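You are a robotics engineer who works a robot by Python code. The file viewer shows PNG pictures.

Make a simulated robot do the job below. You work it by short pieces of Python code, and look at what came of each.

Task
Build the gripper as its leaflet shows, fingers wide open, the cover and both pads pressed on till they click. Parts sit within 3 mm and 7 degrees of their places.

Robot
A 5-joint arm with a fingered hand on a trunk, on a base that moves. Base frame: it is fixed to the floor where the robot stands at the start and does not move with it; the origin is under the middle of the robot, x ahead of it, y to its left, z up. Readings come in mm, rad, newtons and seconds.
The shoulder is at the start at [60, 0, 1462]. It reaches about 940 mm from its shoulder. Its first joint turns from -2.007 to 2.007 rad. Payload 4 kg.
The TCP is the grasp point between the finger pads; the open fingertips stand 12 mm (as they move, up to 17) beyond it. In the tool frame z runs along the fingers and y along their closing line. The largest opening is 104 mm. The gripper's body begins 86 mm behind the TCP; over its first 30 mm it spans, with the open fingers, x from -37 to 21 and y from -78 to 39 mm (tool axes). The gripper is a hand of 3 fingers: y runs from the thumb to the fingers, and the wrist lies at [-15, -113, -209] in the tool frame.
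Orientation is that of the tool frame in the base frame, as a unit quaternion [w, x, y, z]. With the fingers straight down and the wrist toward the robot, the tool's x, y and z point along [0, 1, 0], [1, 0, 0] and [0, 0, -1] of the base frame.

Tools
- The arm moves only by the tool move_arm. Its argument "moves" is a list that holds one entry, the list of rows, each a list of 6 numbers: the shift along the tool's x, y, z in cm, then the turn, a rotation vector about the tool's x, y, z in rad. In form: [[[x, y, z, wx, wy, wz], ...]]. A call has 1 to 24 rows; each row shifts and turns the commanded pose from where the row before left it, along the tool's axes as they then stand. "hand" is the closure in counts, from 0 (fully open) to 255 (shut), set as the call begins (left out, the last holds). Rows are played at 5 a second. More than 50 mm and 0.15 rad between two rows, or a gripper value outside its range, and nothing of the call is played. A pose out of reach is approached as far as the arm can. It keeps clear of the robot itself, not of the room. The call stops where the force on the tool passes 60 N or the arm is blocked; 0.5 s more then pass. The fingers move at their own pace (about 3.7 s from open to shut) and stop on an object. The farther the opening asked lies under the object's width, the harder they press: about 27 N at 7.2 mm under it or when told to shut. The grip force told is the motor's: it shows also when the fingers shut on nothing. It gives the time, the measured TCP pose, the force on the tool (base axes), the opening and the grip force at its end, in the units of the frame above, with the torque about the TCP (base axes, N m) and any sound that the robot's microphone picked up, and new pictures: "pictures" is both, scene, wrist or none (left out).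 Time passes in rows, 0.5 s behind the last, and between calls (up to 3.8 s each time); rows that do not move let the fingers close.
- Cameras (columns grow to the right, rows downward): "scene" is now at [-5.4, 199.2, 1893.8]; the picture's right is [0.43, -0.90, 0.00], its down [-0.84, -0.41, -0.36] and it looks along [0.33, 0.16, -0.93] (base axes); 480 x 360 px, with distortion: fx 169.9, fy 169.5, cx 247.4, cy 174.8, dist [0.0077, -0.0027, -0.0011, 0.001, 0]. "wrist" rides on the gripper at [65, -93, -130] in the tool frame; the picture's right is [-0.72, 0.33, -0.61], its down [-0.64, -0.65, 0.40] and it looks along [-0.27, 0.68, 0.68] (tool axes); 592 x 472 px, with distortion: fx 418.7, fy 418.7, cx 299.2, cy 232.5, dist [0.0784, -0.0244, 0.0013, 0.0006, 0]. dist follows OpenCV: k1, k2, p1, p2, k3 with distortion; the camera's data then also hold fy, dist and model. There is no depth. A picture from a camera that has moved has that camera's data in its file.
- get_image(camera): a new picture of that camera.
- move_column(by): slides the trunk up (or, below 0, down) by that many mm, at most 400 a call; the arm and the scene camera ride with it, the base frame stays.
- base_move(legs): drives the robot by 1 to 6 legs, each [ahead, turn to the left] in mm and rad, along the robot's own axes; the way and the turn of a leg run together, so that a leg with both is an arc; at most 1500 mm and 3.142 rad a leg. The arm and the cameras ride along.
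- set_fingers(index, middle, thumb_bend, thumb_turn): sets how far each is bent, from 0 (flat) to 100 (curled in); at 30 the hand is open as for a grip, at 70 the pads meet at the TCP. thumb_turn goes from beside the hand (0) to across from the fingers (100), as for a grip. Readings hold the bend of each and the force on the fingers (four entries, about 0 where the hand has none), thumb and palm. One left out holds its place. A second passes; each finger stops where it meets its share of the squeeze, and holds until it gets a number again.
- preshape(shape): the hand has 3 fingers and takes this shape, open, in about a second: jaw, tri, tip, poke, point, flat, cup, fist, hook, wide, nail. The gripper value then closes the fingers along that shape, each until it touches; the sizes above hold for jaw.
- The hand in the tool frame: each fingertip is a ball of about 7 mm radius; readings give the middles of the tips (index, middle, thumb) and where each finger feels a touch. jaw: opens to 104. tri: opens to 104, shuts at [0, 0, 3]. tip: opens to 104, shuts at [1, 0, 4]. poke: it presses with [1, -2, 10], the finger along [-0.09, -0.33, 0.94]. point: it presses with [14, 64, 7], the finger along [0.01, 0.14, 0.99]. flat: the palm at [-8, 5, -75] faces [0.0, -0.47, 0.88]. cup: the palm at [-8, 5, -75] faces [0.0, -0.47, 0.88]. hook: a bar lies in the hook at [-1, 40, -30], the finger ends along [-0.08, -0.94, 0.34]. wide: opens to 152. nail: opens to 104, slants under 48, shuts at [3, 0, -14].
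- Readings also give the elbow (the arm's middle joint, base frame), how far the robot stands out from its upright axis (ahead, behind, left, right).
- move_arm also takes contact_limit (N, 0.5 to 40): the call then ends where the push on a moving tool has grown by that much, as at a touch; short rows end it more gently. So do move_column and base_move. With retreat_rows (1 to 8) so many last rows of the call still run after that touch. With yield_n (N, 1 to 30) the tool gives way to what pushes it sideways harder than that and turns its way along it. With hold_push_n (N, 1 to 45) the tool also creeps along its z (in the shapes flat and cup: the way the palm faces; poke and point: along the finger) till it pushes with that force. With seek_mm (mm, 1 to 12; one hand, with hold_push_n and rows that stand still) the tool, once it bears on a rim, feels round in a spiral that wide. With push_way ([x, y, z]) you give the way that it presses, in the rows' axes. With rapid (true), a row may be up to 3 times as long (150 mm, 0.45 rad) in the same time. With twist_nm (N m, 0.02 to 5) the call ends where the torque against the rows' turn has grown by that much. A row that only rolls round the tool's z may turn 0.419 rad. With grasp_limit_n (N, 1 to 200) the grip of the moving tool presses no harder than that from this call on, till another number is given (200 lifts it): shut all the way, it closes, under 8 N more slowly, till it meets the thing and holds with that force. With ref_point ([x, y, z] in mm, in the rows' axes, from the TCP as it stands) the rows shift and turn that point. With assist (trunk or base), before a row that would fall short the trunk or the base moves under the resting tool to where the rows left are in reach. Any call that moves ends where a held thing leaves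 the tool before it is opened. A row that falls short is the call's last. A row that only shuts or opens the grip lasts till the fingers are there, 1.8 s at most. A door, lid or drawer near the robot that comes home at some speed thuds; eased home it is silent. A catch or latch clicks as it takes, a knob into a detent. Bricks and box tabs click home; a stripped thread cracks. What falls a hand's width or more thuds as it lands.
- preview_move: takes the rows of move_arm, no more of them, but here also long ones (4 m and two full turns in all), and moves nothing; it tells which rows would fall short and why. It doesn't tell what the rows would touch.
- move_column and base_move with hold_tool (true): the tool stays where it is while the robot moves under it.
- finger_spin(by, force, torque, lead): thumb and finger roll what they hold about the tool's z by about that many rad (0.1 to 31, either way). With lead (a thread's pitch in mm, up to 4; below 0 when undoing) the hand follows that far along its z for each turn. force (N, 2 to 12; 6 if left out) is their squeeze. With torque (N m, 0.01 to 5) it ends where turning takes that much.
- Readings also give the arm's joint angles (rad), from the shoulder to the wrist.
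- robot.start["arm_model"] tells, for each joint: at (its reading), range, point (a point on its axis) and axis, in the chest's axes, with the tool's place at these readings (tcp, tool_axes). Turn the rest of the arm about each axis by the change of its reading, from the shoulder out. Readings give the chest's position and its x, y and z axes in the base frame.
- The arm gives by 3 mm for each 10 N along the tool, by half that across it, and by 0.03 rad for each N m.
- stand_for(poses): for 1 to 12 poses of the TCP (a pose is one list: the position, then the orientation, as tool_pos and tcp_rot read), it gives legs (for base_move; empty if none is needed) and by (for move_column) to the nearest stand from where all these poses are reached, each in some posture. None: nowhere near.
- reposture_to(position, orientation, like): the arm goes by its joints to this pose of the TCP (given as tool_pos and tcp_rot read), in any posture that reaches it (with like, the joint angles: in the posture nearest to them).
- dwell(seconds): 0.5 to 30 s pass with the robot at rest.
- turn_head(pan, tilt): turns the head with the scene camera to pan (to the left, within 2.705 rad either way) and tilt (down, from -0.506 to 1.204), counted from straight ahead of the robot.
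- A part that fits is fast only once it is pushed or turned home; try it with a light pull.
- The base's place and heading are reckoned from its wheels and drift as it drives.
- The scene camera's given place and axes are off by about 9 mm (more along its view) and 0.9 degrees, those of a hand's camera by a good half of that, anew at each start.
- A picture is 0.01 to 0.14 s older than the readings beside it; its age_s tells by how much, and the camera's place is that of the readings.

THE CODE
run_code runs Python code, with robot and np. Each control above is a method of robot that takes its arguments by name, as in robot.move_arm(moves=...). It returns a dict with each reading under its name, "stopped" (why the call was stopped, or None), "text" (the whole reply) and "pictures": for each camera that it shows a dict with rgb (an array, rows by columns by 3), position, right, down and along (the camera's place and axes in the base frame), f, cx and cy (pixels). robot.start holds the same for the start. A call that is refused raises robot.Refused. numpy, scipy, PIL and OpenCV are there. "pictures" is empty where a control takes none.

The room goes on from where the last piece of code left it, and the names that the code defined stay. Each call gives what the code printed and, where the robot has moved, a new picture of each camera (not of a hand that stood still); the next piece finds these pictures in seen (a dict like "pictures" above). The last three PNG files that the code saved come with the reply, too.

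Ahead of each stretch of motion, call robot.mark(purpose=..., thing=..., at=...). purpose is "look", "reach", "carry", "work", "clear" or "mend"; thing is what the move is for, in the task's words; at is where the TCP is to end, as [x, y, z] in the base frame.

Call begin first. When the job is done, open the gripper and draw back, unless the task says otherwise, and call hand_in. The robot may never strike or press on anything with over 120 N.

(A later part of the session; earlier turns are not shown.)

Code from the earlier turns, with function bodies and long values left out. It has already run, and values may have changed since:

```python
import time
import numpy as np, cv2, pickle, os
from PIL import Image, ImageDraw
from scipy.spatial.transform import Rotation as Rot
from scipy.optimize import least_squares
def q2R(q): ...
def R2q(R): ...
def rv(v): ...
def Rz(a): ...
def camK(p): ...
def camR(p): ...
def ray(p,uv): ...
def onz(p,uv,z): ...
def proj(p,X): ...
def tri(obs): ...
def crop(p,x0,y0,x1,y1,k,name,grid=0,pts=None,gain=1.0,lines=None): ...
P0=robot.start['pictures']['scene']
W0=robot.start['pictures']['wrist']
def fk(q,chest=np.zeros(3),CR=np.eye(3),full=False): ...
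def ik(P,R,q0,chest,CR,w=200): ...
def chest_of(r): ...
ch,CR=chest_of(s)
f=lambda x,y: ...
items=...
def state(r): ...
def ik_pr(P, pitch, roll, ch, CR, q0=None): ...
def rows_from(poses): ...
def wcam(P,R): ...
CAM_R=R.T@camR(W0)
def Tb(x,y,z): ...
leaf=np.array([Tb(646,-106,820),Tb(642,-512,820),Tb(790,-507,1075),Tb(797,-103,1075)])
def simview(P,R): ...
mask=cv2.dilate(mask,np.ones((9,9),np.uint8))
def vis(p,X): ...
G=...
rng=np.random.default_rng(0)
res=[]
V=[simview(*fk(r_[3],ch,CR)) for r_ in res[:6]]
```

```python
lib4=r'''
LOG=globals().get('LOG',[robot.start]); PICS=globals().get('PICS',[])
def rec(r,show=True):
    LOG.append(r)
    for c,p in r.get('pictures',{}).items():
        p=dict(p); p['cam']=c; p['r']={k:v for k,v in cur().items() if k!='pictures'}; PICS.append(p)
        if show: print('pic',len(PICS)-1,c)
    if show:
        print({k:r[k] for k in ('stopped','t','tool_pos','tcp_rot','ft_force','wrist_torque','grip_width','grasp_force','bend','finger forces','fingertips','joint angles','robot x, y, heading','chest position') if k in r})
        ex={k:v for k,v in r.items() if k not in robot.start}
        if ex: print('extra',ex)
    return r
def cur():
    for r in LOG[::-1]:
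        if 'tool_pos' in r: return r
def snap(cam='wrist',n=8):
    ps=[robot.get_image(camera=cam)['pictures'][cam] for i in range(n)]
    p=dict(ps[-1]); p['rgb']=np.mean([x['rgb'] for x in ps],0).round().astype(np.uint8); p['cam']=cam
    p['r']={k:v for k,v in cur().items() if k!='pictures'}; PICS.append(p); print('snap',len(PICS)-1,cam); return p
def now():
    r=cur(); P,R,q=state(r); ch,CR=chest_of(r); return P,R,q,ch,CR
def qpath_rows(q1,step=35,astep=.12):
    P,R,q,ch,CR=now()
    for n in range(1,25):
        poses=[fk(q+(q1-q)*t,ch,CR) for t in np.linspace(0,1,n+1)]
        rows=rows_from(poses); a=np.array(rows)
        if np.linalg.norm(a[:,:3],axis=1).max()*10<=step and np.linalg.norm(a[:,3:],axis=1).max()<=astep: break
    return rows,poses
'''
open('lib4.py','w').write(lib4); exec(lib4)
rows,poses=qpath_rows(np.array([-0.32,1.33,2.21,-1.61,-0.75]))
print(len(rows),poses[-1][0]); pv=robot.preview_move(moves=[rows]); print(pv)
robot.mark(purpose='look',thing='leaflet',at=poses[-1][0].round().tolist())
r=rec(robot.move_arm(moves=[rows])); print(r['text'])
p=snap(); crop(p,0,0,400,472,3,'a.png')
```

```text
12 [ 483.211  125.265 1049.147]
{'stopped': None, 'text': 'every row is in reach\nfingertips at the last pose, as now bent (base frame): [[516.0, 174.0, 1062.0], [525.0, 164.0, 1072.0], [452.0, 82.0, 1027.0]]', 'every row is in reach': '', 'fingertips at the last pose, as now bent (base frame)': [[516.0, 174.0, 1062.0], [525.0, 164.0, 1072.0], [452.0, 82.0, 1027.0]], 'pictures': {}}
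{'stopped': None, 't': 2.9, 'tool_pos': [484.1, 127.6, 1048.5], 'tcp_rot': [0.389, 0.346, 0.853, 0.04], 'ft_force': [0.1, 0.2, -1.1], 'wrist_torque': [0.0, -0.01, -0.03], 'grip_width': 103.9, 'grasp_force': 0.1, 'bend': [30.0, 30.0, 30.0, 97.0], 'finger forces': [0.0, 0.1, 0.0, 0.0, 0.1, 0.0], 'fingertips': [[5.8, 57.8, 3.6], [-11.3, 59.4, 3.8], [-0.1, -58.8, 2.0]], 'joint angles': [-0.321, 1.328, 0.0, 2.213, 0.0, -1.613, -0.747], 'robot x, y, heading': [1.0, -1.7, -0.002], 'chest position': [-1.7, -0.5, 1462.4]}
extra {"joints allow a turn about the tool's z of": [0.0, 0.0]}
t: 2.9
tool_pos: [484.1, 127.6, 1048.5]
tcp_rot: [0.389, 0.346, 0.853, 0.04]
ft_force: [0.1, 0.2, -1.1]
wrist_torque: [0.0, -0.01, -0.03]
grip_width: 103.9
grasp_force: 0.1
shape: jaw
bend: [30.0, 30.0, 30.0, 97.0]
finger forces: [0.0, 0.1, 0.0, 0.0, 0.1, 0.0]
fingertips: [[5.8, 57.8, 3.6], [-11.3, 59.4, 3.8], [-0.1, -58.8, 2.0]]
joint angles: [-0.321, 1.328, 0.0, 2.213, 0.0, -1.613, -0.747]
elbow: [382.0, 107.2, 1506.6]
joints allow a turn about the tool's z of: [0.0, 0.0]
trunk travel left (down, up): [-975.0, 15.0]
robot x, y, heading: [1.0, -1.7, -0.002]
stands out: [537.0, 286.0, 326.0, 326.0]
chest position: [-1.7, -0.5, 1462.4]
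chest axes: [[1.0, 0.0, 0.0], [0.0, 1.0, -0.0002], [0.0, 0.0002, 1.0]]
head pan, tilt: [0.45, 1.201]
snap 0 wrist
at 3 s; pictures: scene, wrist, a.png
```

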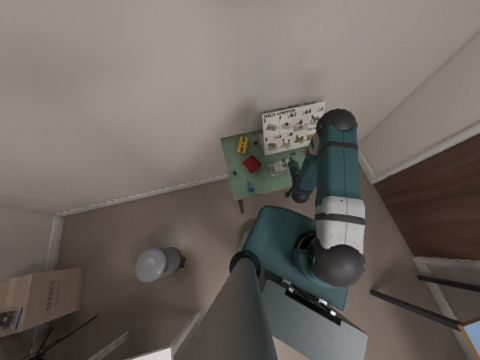

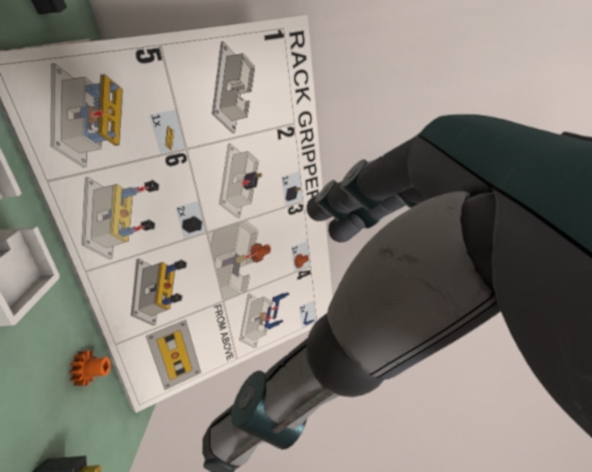

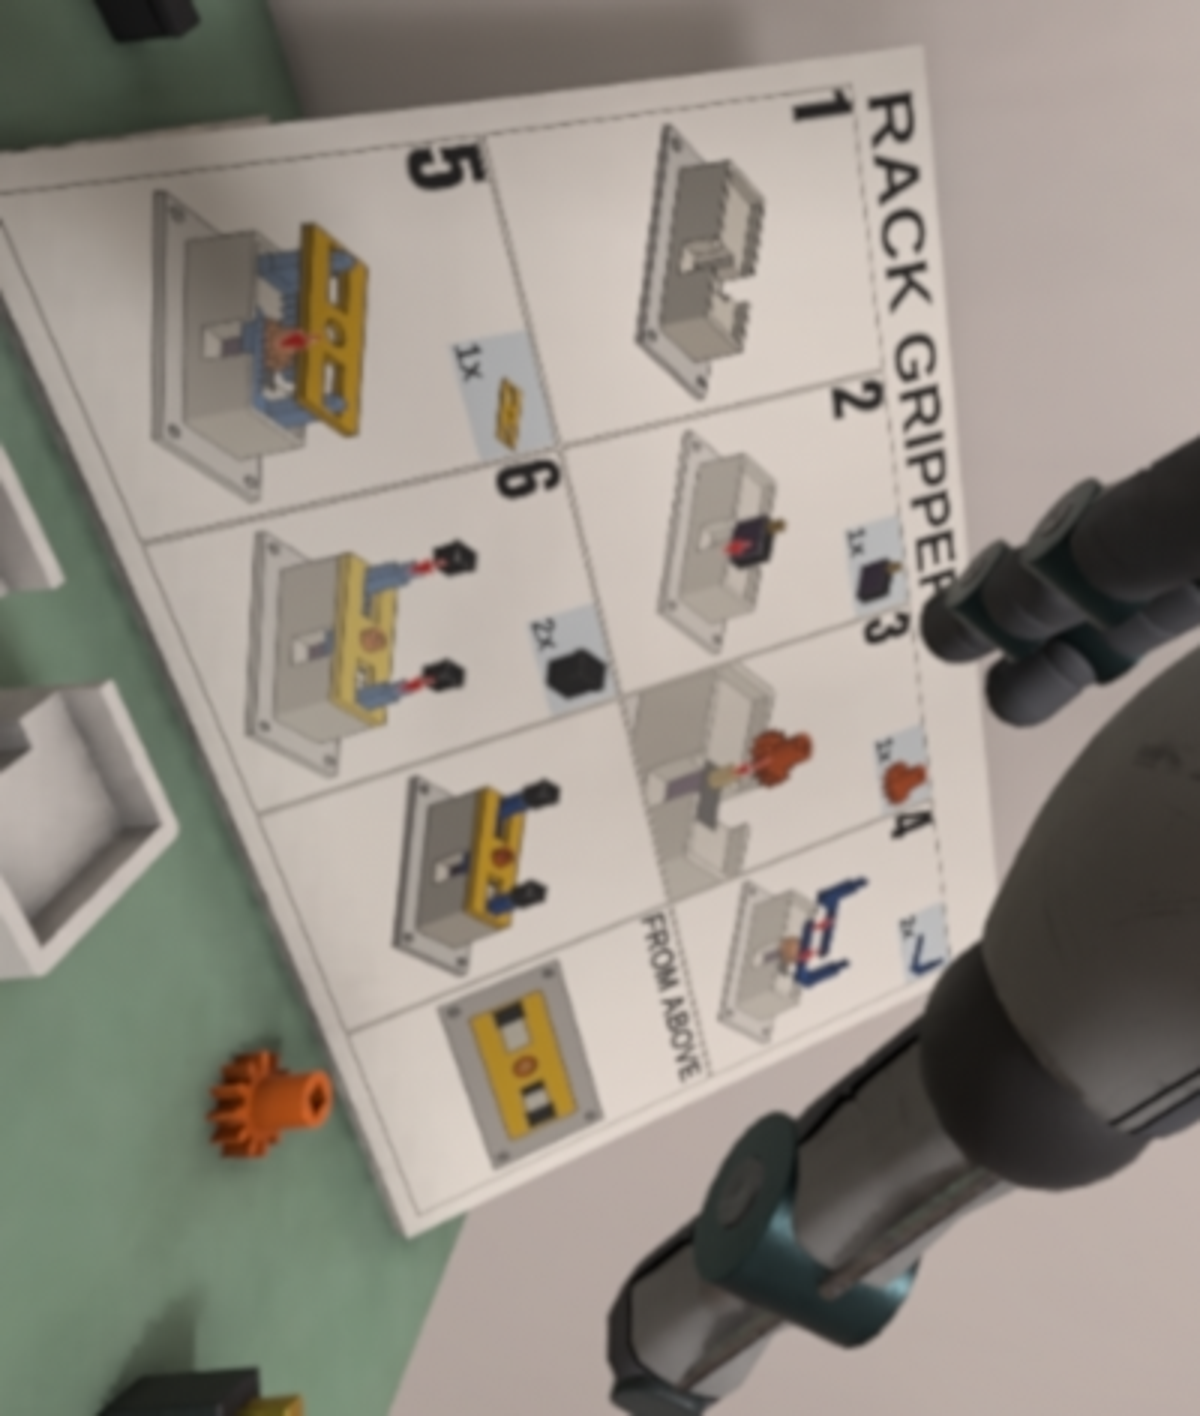

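```python
lib5=r'''
def snapf(cam='wrist',n=16):
    ps=[robot.get_image(camera=cam)['pictures'][cam] for i in range(n)]
    p=dict(ps[-1]); A=np.array([x['rgb'] for x in ps],np.float32); p['fl']=A.mean(0); p['noise']=float(A.std(0).mean())
    p['raw']=p['fl'].round().astype(np.uint8); p['rgb']=sharp(p['fl'],0.9 if cam=='wrist' else .6); p['cam']=cam
    p['r']={k:v for k,v in cur().items() if k!='pictures'}; PICS.append(p); print('snap',len(PICS)-1,cam); return p
def sharp(a,sig=1.0,lam=.01):
    a=np.pad(np.asarray(a,float),((16,16),(16,16),(0,0)),mode='reflect'); h,w=a.shape[:2]
    fy=np.fft.fftfreq(h)[:,None];fx=np.fft.fftfreq(w)[None]; H=np.exp(-2*np.pi**2*sig**2*(fx**2+fy**2))
    Gf=H*(1+lam)/(H*H+lam)
    o=np.real(np.fft.ifft2(np.fft.fft2(a,axes=(0,1))*Gf[...,None],axes=(0,1)))[16:-16,16:-16]
    return np.clip(o,0,255).round().astype(np.uint8)
'''
open('lib5.py','w').write(lib5); exec(lib5)
t0=time.time();p=snapf(n=24);print(p['noise'],time.time()-t0, robot.get_image(camera='wrist')['text'])
src=np.array([(284,28),(1,66),(138,404),(237,358)],float)
und=lambda p,uv:cv2.undistortPoints(np.array(uv,float).reshape(-1,1,2),camK(p),np.array(p['dist'],float)).reshape(-1,2)
dst=np.array([(20,100),(20,1100),(1820,1100),(1820,600)],np.float32)
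H=cv2.getPerspectiveTransform(dst,und(p,src).astype(np.float32))
gx,gy=np.meshgrid(np.arange(1860),np.arange(1130));n=np.stack([gx,gy,np.ones_like(gx)],-1).reshape(-1,3)@H.T;n=n/n[:,2:]
uv=proj(p,p['position']+100*n@camR(p).T).reshape(1130,1860,2).astype(np.float32)
Image.fromarray(cv2.remap(p['rgb'],uv[...,0],uv[...,1],cv2.INTER_CUBIC)).save('a.png')
```

```text
snap 1 wrist
6.814911365509033 5.655869722366333 taken
at 3 s; pictures: a.png
```

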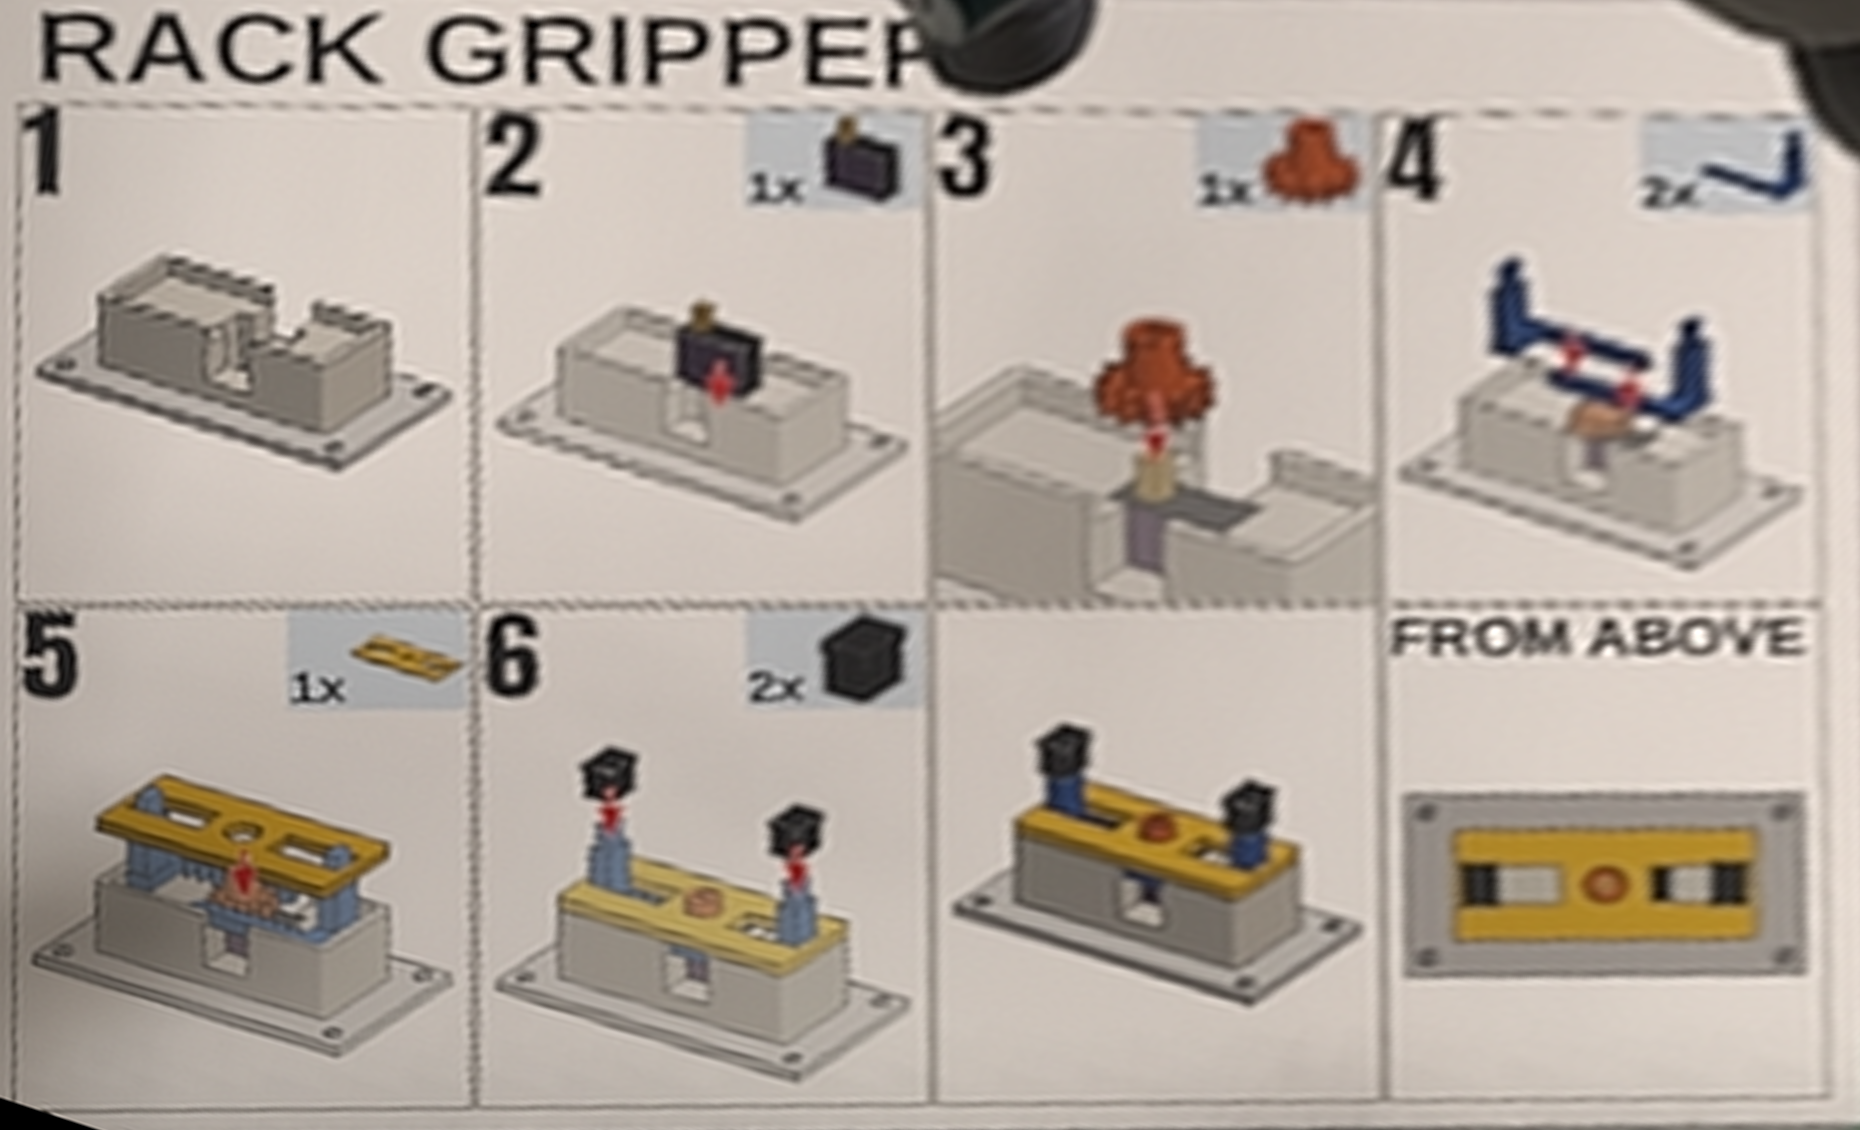

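```python
ps1=snapf('scene',n=16)
P,R,q,ch,CR=now()
qq,ok=ik_pr(np.array([500,60,990.]),2.55,-.55,ch,CR)
rows,poses=qpath_rows(qq); print(len(rows),ok)
robot.mark(purpose='look',thing='housing and motor',at=poses[-1][0].round().tolist())
r=rec(robot.move_arm(moves=[rows]))
p=snapf(); crop(p,0,0,400,472,3,'a.png',grid=40,gain=1.2)
```

```text
snap 2 scene
6 True
{'stopped': None, 't': 4.5, 'tool_pos': [500.5, 61.0, 986.9], 'tcp_rot': [0.102, 0.458, 0.874, -0.123], 'ft_force': [0.8, 0.1, 0.4], 'wrist_torque': [0.01, -0.01, -0.03], 'grip_width': 103.9, 'grasp_force': 0.1, 'bend': [30.0, 30.0, 30.0, 97.0], 'finger forces': [0.0, 0.0, 0.1, 0.1, 0.0, 0.0], 'fingertips': [[5.8, 57.8, 3.6], [-11.3, 59.4, 3.8], [-0.1, -58.8, 2.0]], 'joint angles': [-0.152, 1.169, 0.0, 2.025, 0.0, -0.642, -0.553], 'robot x, y, heading': [1.0, -1.7, -0.002], 'chest position': [-1.5, -0.9, 1462.4]}
extra {"joints allow a turn about the tool's z of": [0.0, 0.0]}
snap 3 wrist
at 5 s; pictures: scene, wrist, a.png
```

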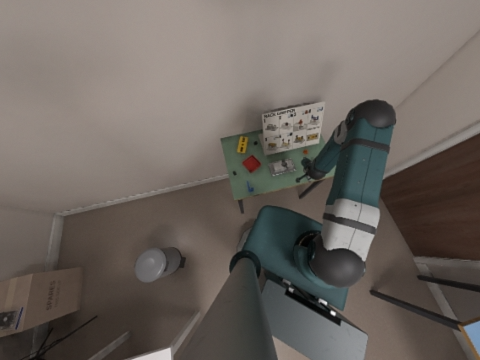

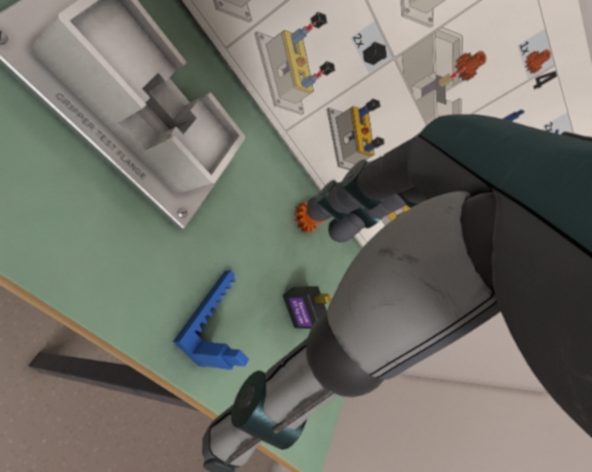

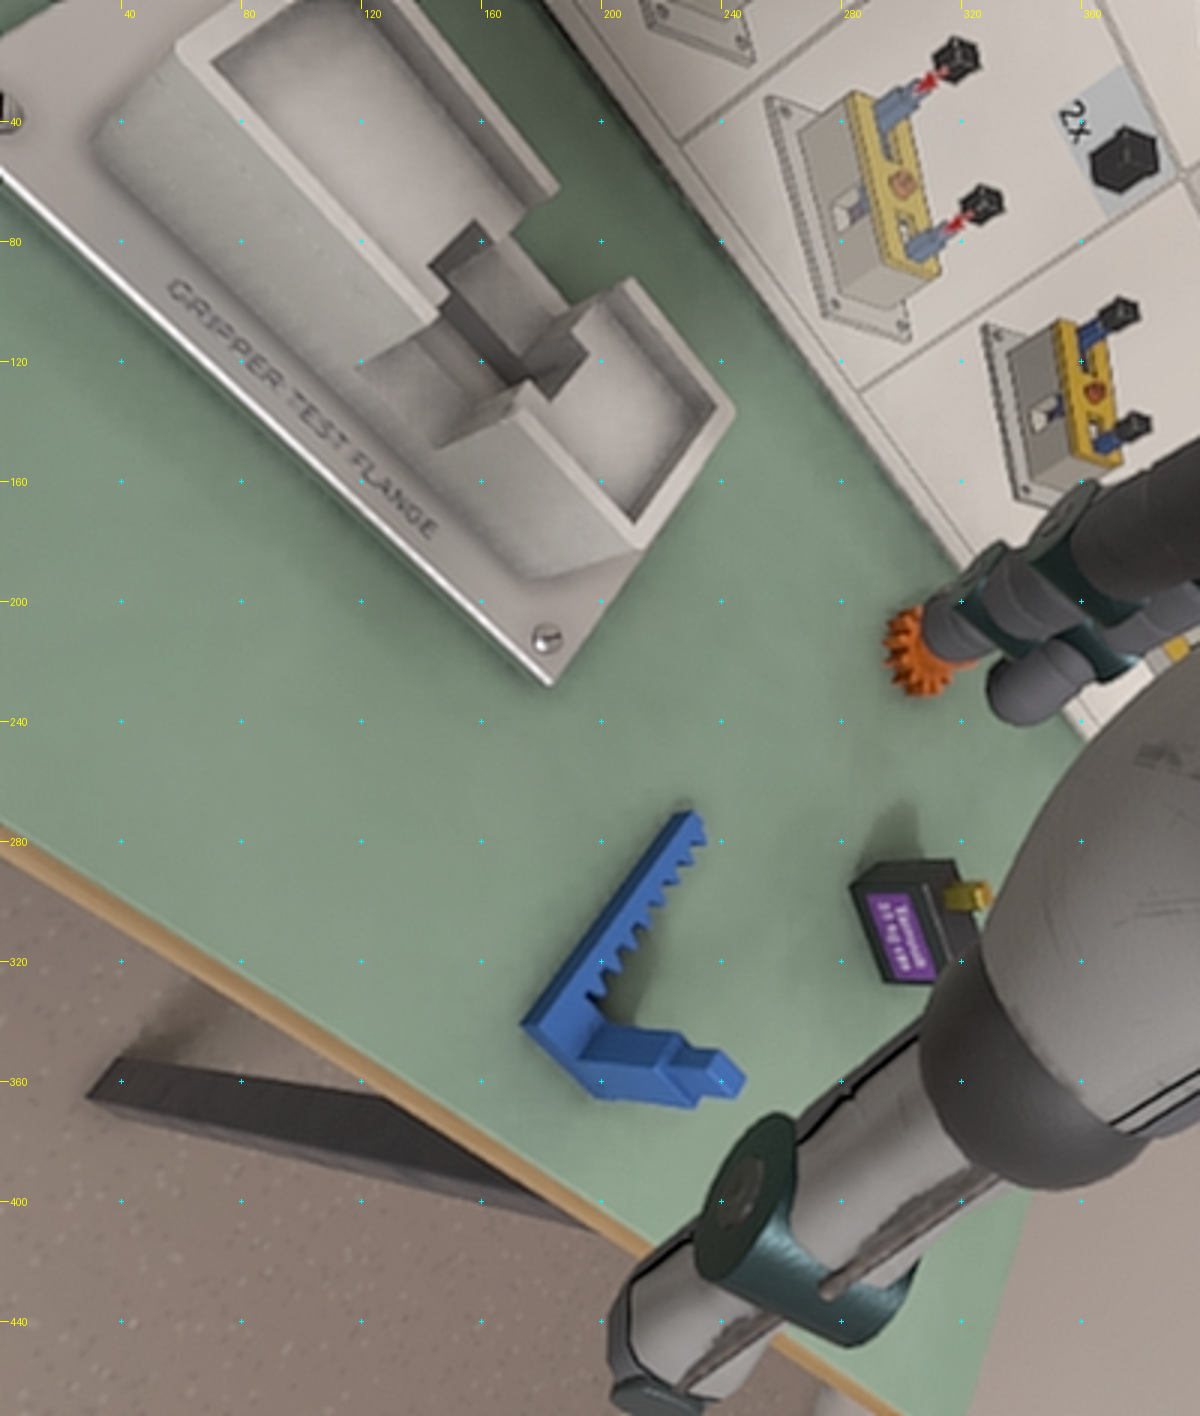

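```python
W0['r']=robot.start
for p in (W0,PICS[1],PICS[3]):
    P,R,q=state(p['r']); ch,CR=chest_of(p['r']); Pf,Rf=fk(q,ch,CR)
    print(R.T@(p['position']-P),Rot.from_matrix(R.T@camR(p)@CAM_R.T).as_rotvec()*1000,'| fk',Rf.T@(p['position']-Pf),Rot.from_matrix(Rf.T@camR(p)@CAM_R.T).as_rotvec()*1000)
crop(PICS[3],100,40,260,240,7,'a.png',grid=10,gain=1.1)
crop(PICS[1],0,140,150,410,5,'b.png',grid=10,gain=1.1)
crop(PICS[3],165,260,340,380,8,'c.png',grid=10,gain=1.4)
```

```text
[  66.371  -93.856 -130.485] [0. 0. 0.] | fk [  67.876  -94.169 -130.328] [ 3.332  0.782 -1.287]
[  63.726  -92.147 -130.939] [ 2.775 -2.043 -0.167] | fk [  64.869  -90.973 -129.267] [ 2.824 -0.108 -1.93 ]
[  65.031  -92.413 -130.355] [ 1.304 -2.408  0.76 ] | fk [  65.462  -90.976 -129.678] [ 0.378 -1.599  0.281]
at 5 s; pictures: a.png, b.png, c.png
```

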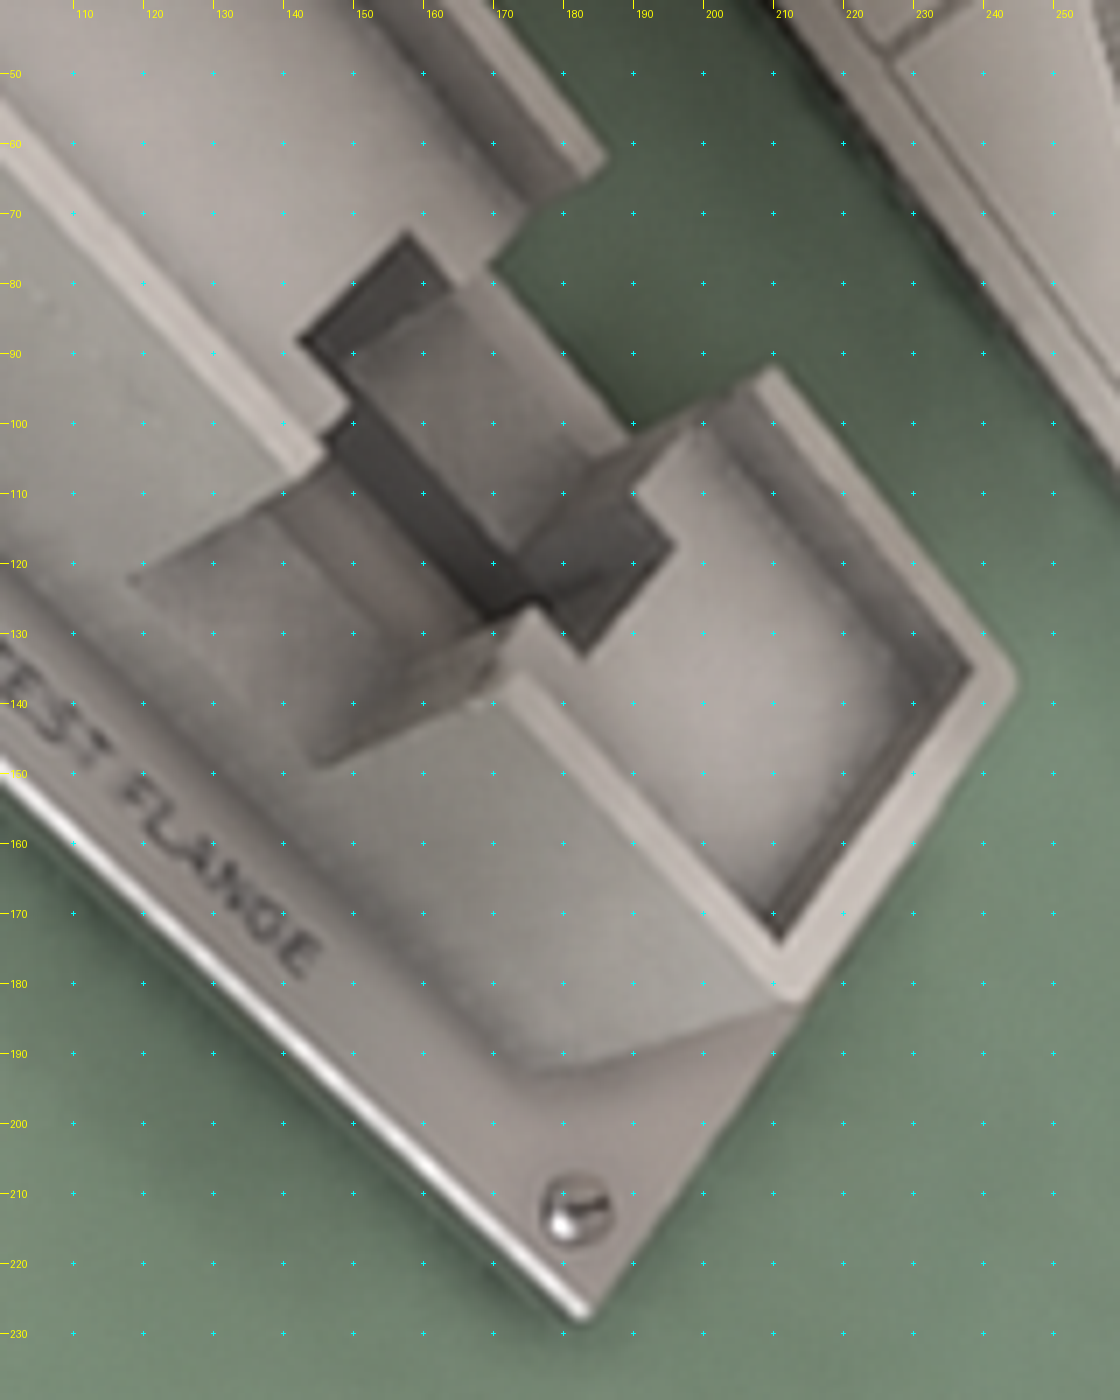

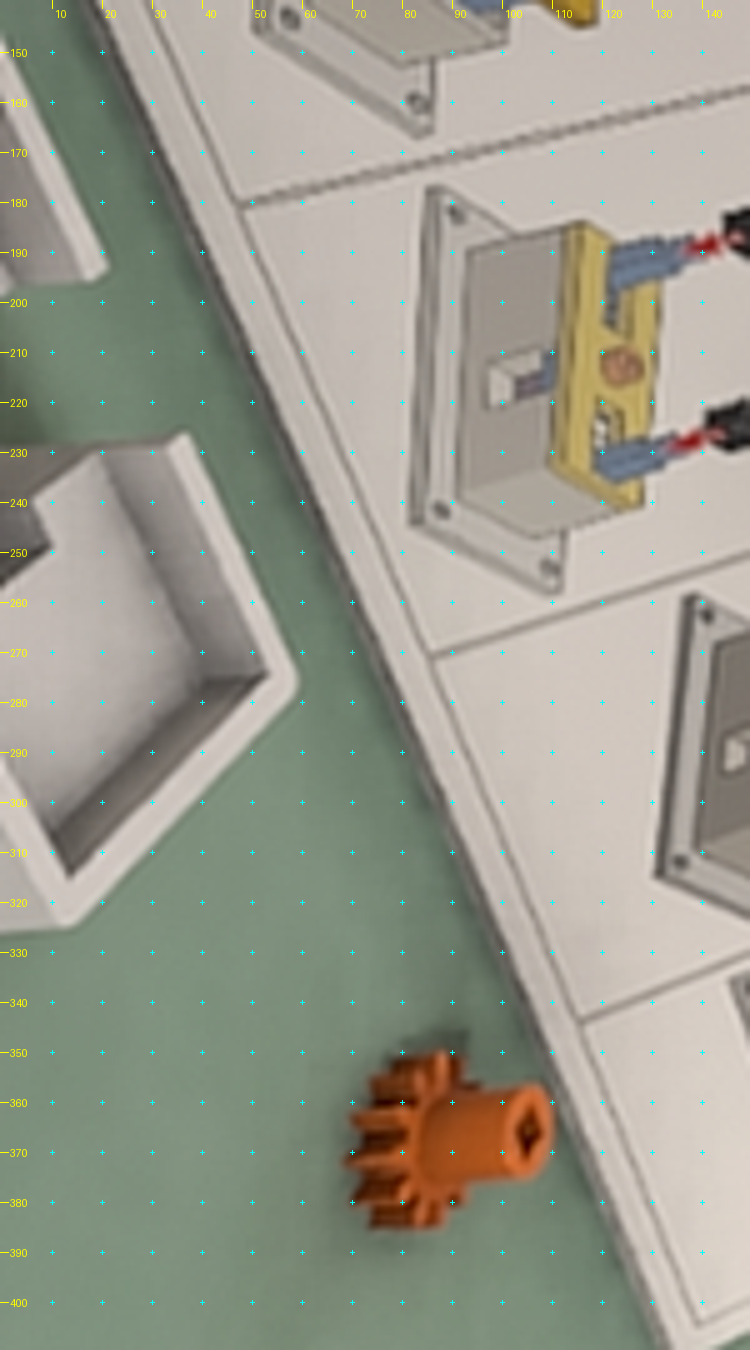

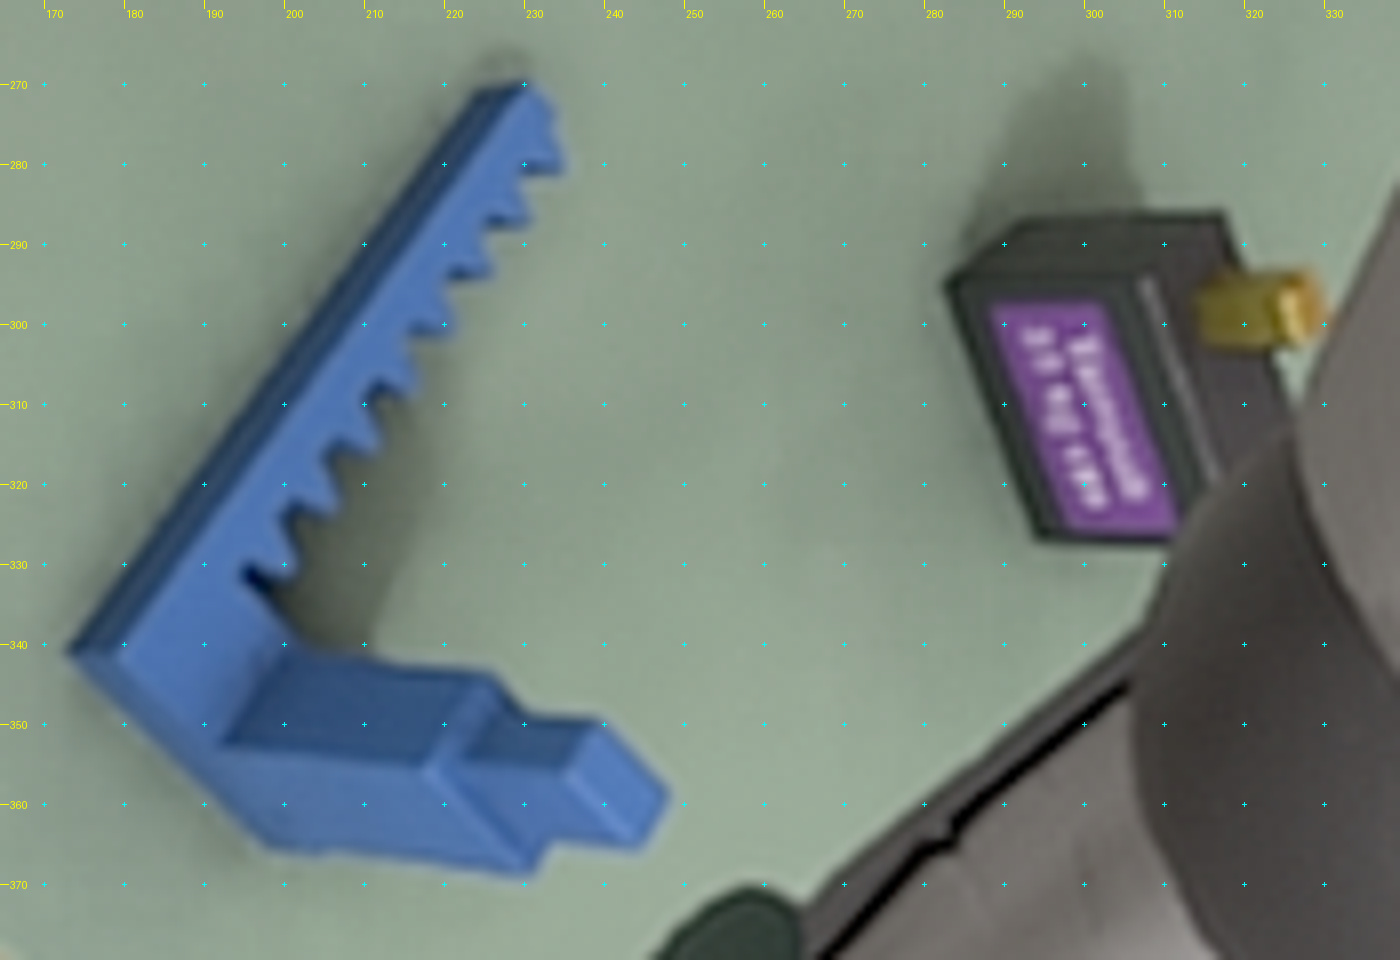

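```python
A,B=PICS[1],PICS[3]
for n,a,b in [('inBR',(53.3,274.2),(238.8,135)),('inFR',(13.2,315.2),(210.8,174.5)),('notchR',(36.8,226),(210.3,91.6)),('notchL',(21.3,193),(186.8,61.8)),('pocketBR',(10,248.4),(196.3,117.5)),('pocketN',(6,239.5),(189.8,109.5)),('leaf1',(47,181),(227,48)),('leaf2',(86,271),(286.5,130.5))]:
    print(n,*tri([(A,a),(B,b)]))
def vert(p,top,bot,z=None,zb=None):
    # vertical edge: known top z (or bottom z) -> the other end
    if z is None: top,bot,z=bot,top,zb
    X=onz(p,[top],z)[0]; s=least_squares(lambda h:proj(p,[X[0],X[1],h[0]])[0]-bot,[z]); return X,s.x[0],s.fun
```

```text
inBR [618.063 174.372 857.19 ] [array([-1.2,  2.6]), array([ 0.3, -2.6])]
inFR [581.511 143.807 857.592] [array([-1.3,  2.8]), array([ 0.2, -2.5])]
notchR [598.287 207.24  856.627] [array([-1.5,  2.8]), array([ 0.3, -3.1])]
notchL [582.877 227.504 855.599] [array([-1.6,  3. ]), array([ 0.2, -3.4])]
pocketBR [588.745 190.13  845.84 ] [array([-1.5,  3. ]), array([ 0.2, -3. ])]
pocketN [583.377 195.388 846.917] [array([-1.5,  2.9]), array([ 0.2, -2.9])]
leaf1 [671.772 271.697 809.645] [array([-1.3,  2.3]), array([ 0.3, -2.7])]
leaf2 [732.178 193.969 812.89 ] [array([-0.9,  2.1]), array([ 0.3, -2.2])]
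at 5 s; pictures: none, as the robot has not moved
```

```python
zt=857
rim=onz(B,[(70,20.5),(210.8,174.5),(238.8,135)],zt); ex=rim[1]-rim[0]; print('inner L',np.linalg.norm(ex),'W',np.linalg.norm(rim[2]-rim[1]),np.degrees(np.arctan2(ex[1],ex[0])),np.degrees(np.arctan2(*(rim[2]-rim[1])[[1,0]])))
HC=(rim[0]+rim[2])/2; HA=np.arctan2(ex[1],ex[0]); print(HC)
toH=lambda X:(np.array(X)-[HC[0],HC[1],0])@Rz(HA)
print('outer',toH(onz(B,[(57.5,15),(213.5,184.5),(245.5,136.5)],zt)))
print('notch',toH(onz(B,[(186.8,61.8),(210.3,91.6)],zt)))
print('wall h',vert(B,(213.5,184.5),(175.5,194),z=zt)); print('floor',vert(A,(53.3,274.2),(39.5,275.5),z=zt),vert(B,(238.8,135),(230,140),z=zt)); print('notch depth',vert(B,(141.5,108.5),(117.5,122.5),z=zt))
print('pocket',toH(onz(B,[(142,88.2),(157.8,72.3),(196.3,117.5),(183,134)],846.5)))
for zt_ in (800,805,810): print('flange',zt_,toH(onz(B,[(182.7,228),(213,185),(0,57)],zt_+6)))
ZT=803
print('rack base',toH(onz(B,[(172.6,340.8),(198,365.6),(224,270.7)],ZT)))
print(vert(B,(179,341.3),(172.6,340.8),zb=ZT),vert(B,(230.8,369.5),(198,365.6),zb=ZT))
print('rack top',toH(onz(B,[(179,341.3),(192,352.5),(200,341.5),(194.5,331),(230.5,269.5),(235,281),(230.7,287.3),(226,294),(221.3,301),(217,308),(212,315.5),(206.7,323),(201.5,331)],ZT+9)))
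print('post top',toH(onz(B,[(217.3,355.3),(225.5,343.7),(230.8,369.5)],ZT+44)))
print('peg top',toH(onz(B,[(234.8,356.3),(239.7,349.4),(248.5,359),(244,366)],ZT+58)),vert(B,(234.8,356.3),(222,354.7),zb=ZT+44))
print('motor',toH(onz(B,[(282.3,295),(294,327.3),(292.5,286.5)],ZT)),vert(B,(307.7,294.3),(282.3,295),zb=ZT))
print('shaft',toH(onz(B,[(327,298)],ZT+46)))
print('pinion',toH(onz(A,[(105.3,365.8),(106.5,356.2),(104.5,375.5)],ZT+28)),toH(onz(A,[(88,349.5),(85.5,385)],ZT+9)),toH(onz(B,[(306,216)],ZT+5)))
print('table edge',toH(onz(B,[(0,273),(200,405),(300,471)],ZT)),toH(onz(B,[(343,397),(322,470)],ZT)))
print('leaflet',toH(onz(B,[(180,0),(320,187)],ZT)),toH(onz(A,[(135,412)],ZT)))
for k,v in items.items(): print(k,toH(onz(P0,[f(*v)],ZT+5))[0])
print('robot',toH([0,0,0]),np.degrees(-HA))
```

```text
inner L 120.82840930517541 W 47.056240750299445 -50.17968919343247 39.98975013597176
[560.686 203.577 857.   ]
outer [[-65.491 -27.366 857.   ]
 [ 66.654 -27.891 857.   ]
 [ 65.686  28.293 857.   ]]
notch [[ -2.93   28.737 857.   ]
 [ 22.472  28.65  857.   ]]
wall h (array([581.948, 134.522, 857.   ]), np.float64(808.0918137010684), array([0.553, 1.833]))
floor (array([619.532, 176.524, 857.   ]), np.float64(846.4425022361455), array([0.   , 0.003])) (array([617.4  , 172.295, 857.   ]), np.float64(845.4567565461655), array([-0.505, -1.256]))
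notch depth (array([536.647, 187.291, 857.   ]), np.float64(824.7569405873527), array([-0.011, -0.018]))
pocket [[ -9.782  -9.545 846.5  ]
 [ -9.957  10.278 846.5  ]
 [ 29.392  10.313 846.5  ]
 [ 29.654  -9.629 846.5  ]]
flange 800 [[ 88.031 -43.914 806.   ]
 [ 88.11    8.094 806.   ]
 [-69.922 -43.567 806.   ]]
flange 805 [[ 85.92  -46.63  811.   ]
 [ 85.997   4.503 811.   ]
 [-69.374 -46.288 811.   ]]
flange 810 [[ 83.808 -49.345 816.   ]
 [ 83.884   0.912 816.   ]
 [-68.825 -49.009 816.   ]]
rack base [[ 136.411 -119.671  803.   ]
 [ 168.825 -123.472  803.   ]
 [ 144.577  -44.945  803.   ]]
(array([556.127,  22.17 , 803.   ]), np.float64(811.7369443527163), array([ 0.001, -0.013])) (array([573.965,  -5.159, 803.   ]), np.float64(844.2198253762172), array([-0.082,  0.588]))
rack top [[ 136.259 -119.756  812.   ]
 [ 151.649 -120.679  812.   ]
 [ 153.17  -110.228  812.   ]
 [ 143.73  -106.372  812.   ]
 [ 144.277  -44.515  812.   ]
 [ 154.342  -49.699  812.   ]
 [ 153.601  -57.048  812.   ]
 [ 152.72   -64.74   812.   ]
 [ 152.014  -72.427  812.   ]
 [ 151.678  -79.676  812.   ]
 [ 150.989  -87.455  812.   ]
 [ 150.066  -95.171  812.   ]
 [ 149.49  -102.924  812.   ]]
post top [[ 149.267 -121.857  847.   ]
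 [ 151.052 -111.491  847.   ]
 [ 166.432 -123.975  847.   ]]
peg top [[ 153.269 -119.424  861.   ]
 [ 154.525 -113.305  861.   ]
 [ 165.99  -114.642  861.   ]
 [ 164.934 -120.715  861.   ]] (array([566.821,   9.713, 847.   ]), np.float64(861.4597887874113), array([ 0.027, -0.254]))
motor [[219.353 -19.417 803.   ]
 [252.542 -36.752 803.   ]
 [227.274  -3.114 803.   ]] (array([686.241,  22.667, 803.   ]), np.float64(837.0777032309833), array([-0.001, -0.018]))
shaft [[233.957 -13.907 849.   ]]
pinion [[196.929  74.26  831.   ]
 [190.943  81.293 831.   ]
 [203.436  67.823 831.   ]] [[184.099  85.935 812.   ]
 [209.209  63.267 812.   ]] [[197.831  71.533 808.   ]]
table edge [[  13.607 -145.282  803.   ]
 [ 188.932 -146.784  803.   ]
 [ 335.596 -145.452  803.   ]] [[ 367.227  -56.782  803.   ]
 [ 369.057 -132.899  803.   ]]
leaflet [[-32.729 120.212 803.   ]
 [201.601 123.877 803.   ]] [[327.283 128.343 803.   ]]
cover [-236.367  216.266  808.   ]
pad1 [-139.61   207.392  808.   ]
pad2 [-340.556    9.465  808.   ]
red [-208.645   47.96   808.   ]
rackL [-266.404 -124.927  808.   ]
rackR [ 143.956 -126.446  808.   ]
motor [239.487 -42.631 808.   ]
pin [192.37  46.9  808.  ]
house [ -8.288 -30.142 808.   ]
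leafBL [-97.212  91.495 808.   ]
leafBR [313.355  89.748 808.   ]
tNL [-385.23  -173.728  808.   ]
tNR [ 363.481 -170.278  808.   ]
tFL [-383.077  306.421  808.   ]
robot [-202.695 -561.005    0.   ] 50.17968919343247
at 5 s; pictures: none, as the robot has not moved
```

```python
Ms=[q2R(p['r']['tcp_rot']).T@camR(p) for p in (W0,A,B)]
CAM_R=Rot.from_matrix(np.array(Ms)).mean().as_matrix(); print(CAM_R.T)
pt=wcam(np.zeros(3),np.eye(3))
def ballring(p,c,rad=7):
    d=c-p['position'];d=d/np.linalg.norm(d);a=np.cross(d,[0,0,1.]);a/=np.linalg.norm(a);b=np.cross(d,a)
    return proj(p,[c+rad*(a*np.cos(t)+b*np.sin(t)) for t in np.linspace(0,6.29,40)])
L=[ballring(pt,np.array(c)) for c in cur()['fingertips']]
print(proj(pt,cur()['fingertips']))
crop(A,290,150,410,260,9,'a.png',grid=10,gain=1.8,lines=L)
crop(A,190,360,320,472,9,'b.png',grid=10,gain=1.8,lines=L)
crop(PICS[2],215,125,285,205,14,'c.png',grid=10,gain=1.3)
print('room',toH(onz(P0,[(370,291),(417,277),(414,257),(372,183),(354,149),(183,262),(170,262),(62,215),(199,311),(129,332)],0)))
```

```text
[[-0.719  0.326 -0.614]
 [-0.641 -0.653  0.404]
 [-0.269  0.684  0.678]]
[[318.566 219.43 ]
 [342.752 239.21 ]
 [223.387 472.004]]
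room [[  650.488 -1145.006     0.   ]
 [ 1144.876 -1150.061     0.   ]
 [ 1219.249  -988.491     0.   ]
 [ 1205.328  -178.202    -0.   ]
 [ 1212.139   288.367     0.   ]
 [-1030.117  -474.112     0.   ]
 [-1155.65   -442.616     0.   ]
 [-2261.189   308.519     0.   ]
 [ -932.654  -910.151     0.   ]
 [-1550.84   -911.572     0.   ]]
at 5 s; pictures: a.png, b.png, c.png
```

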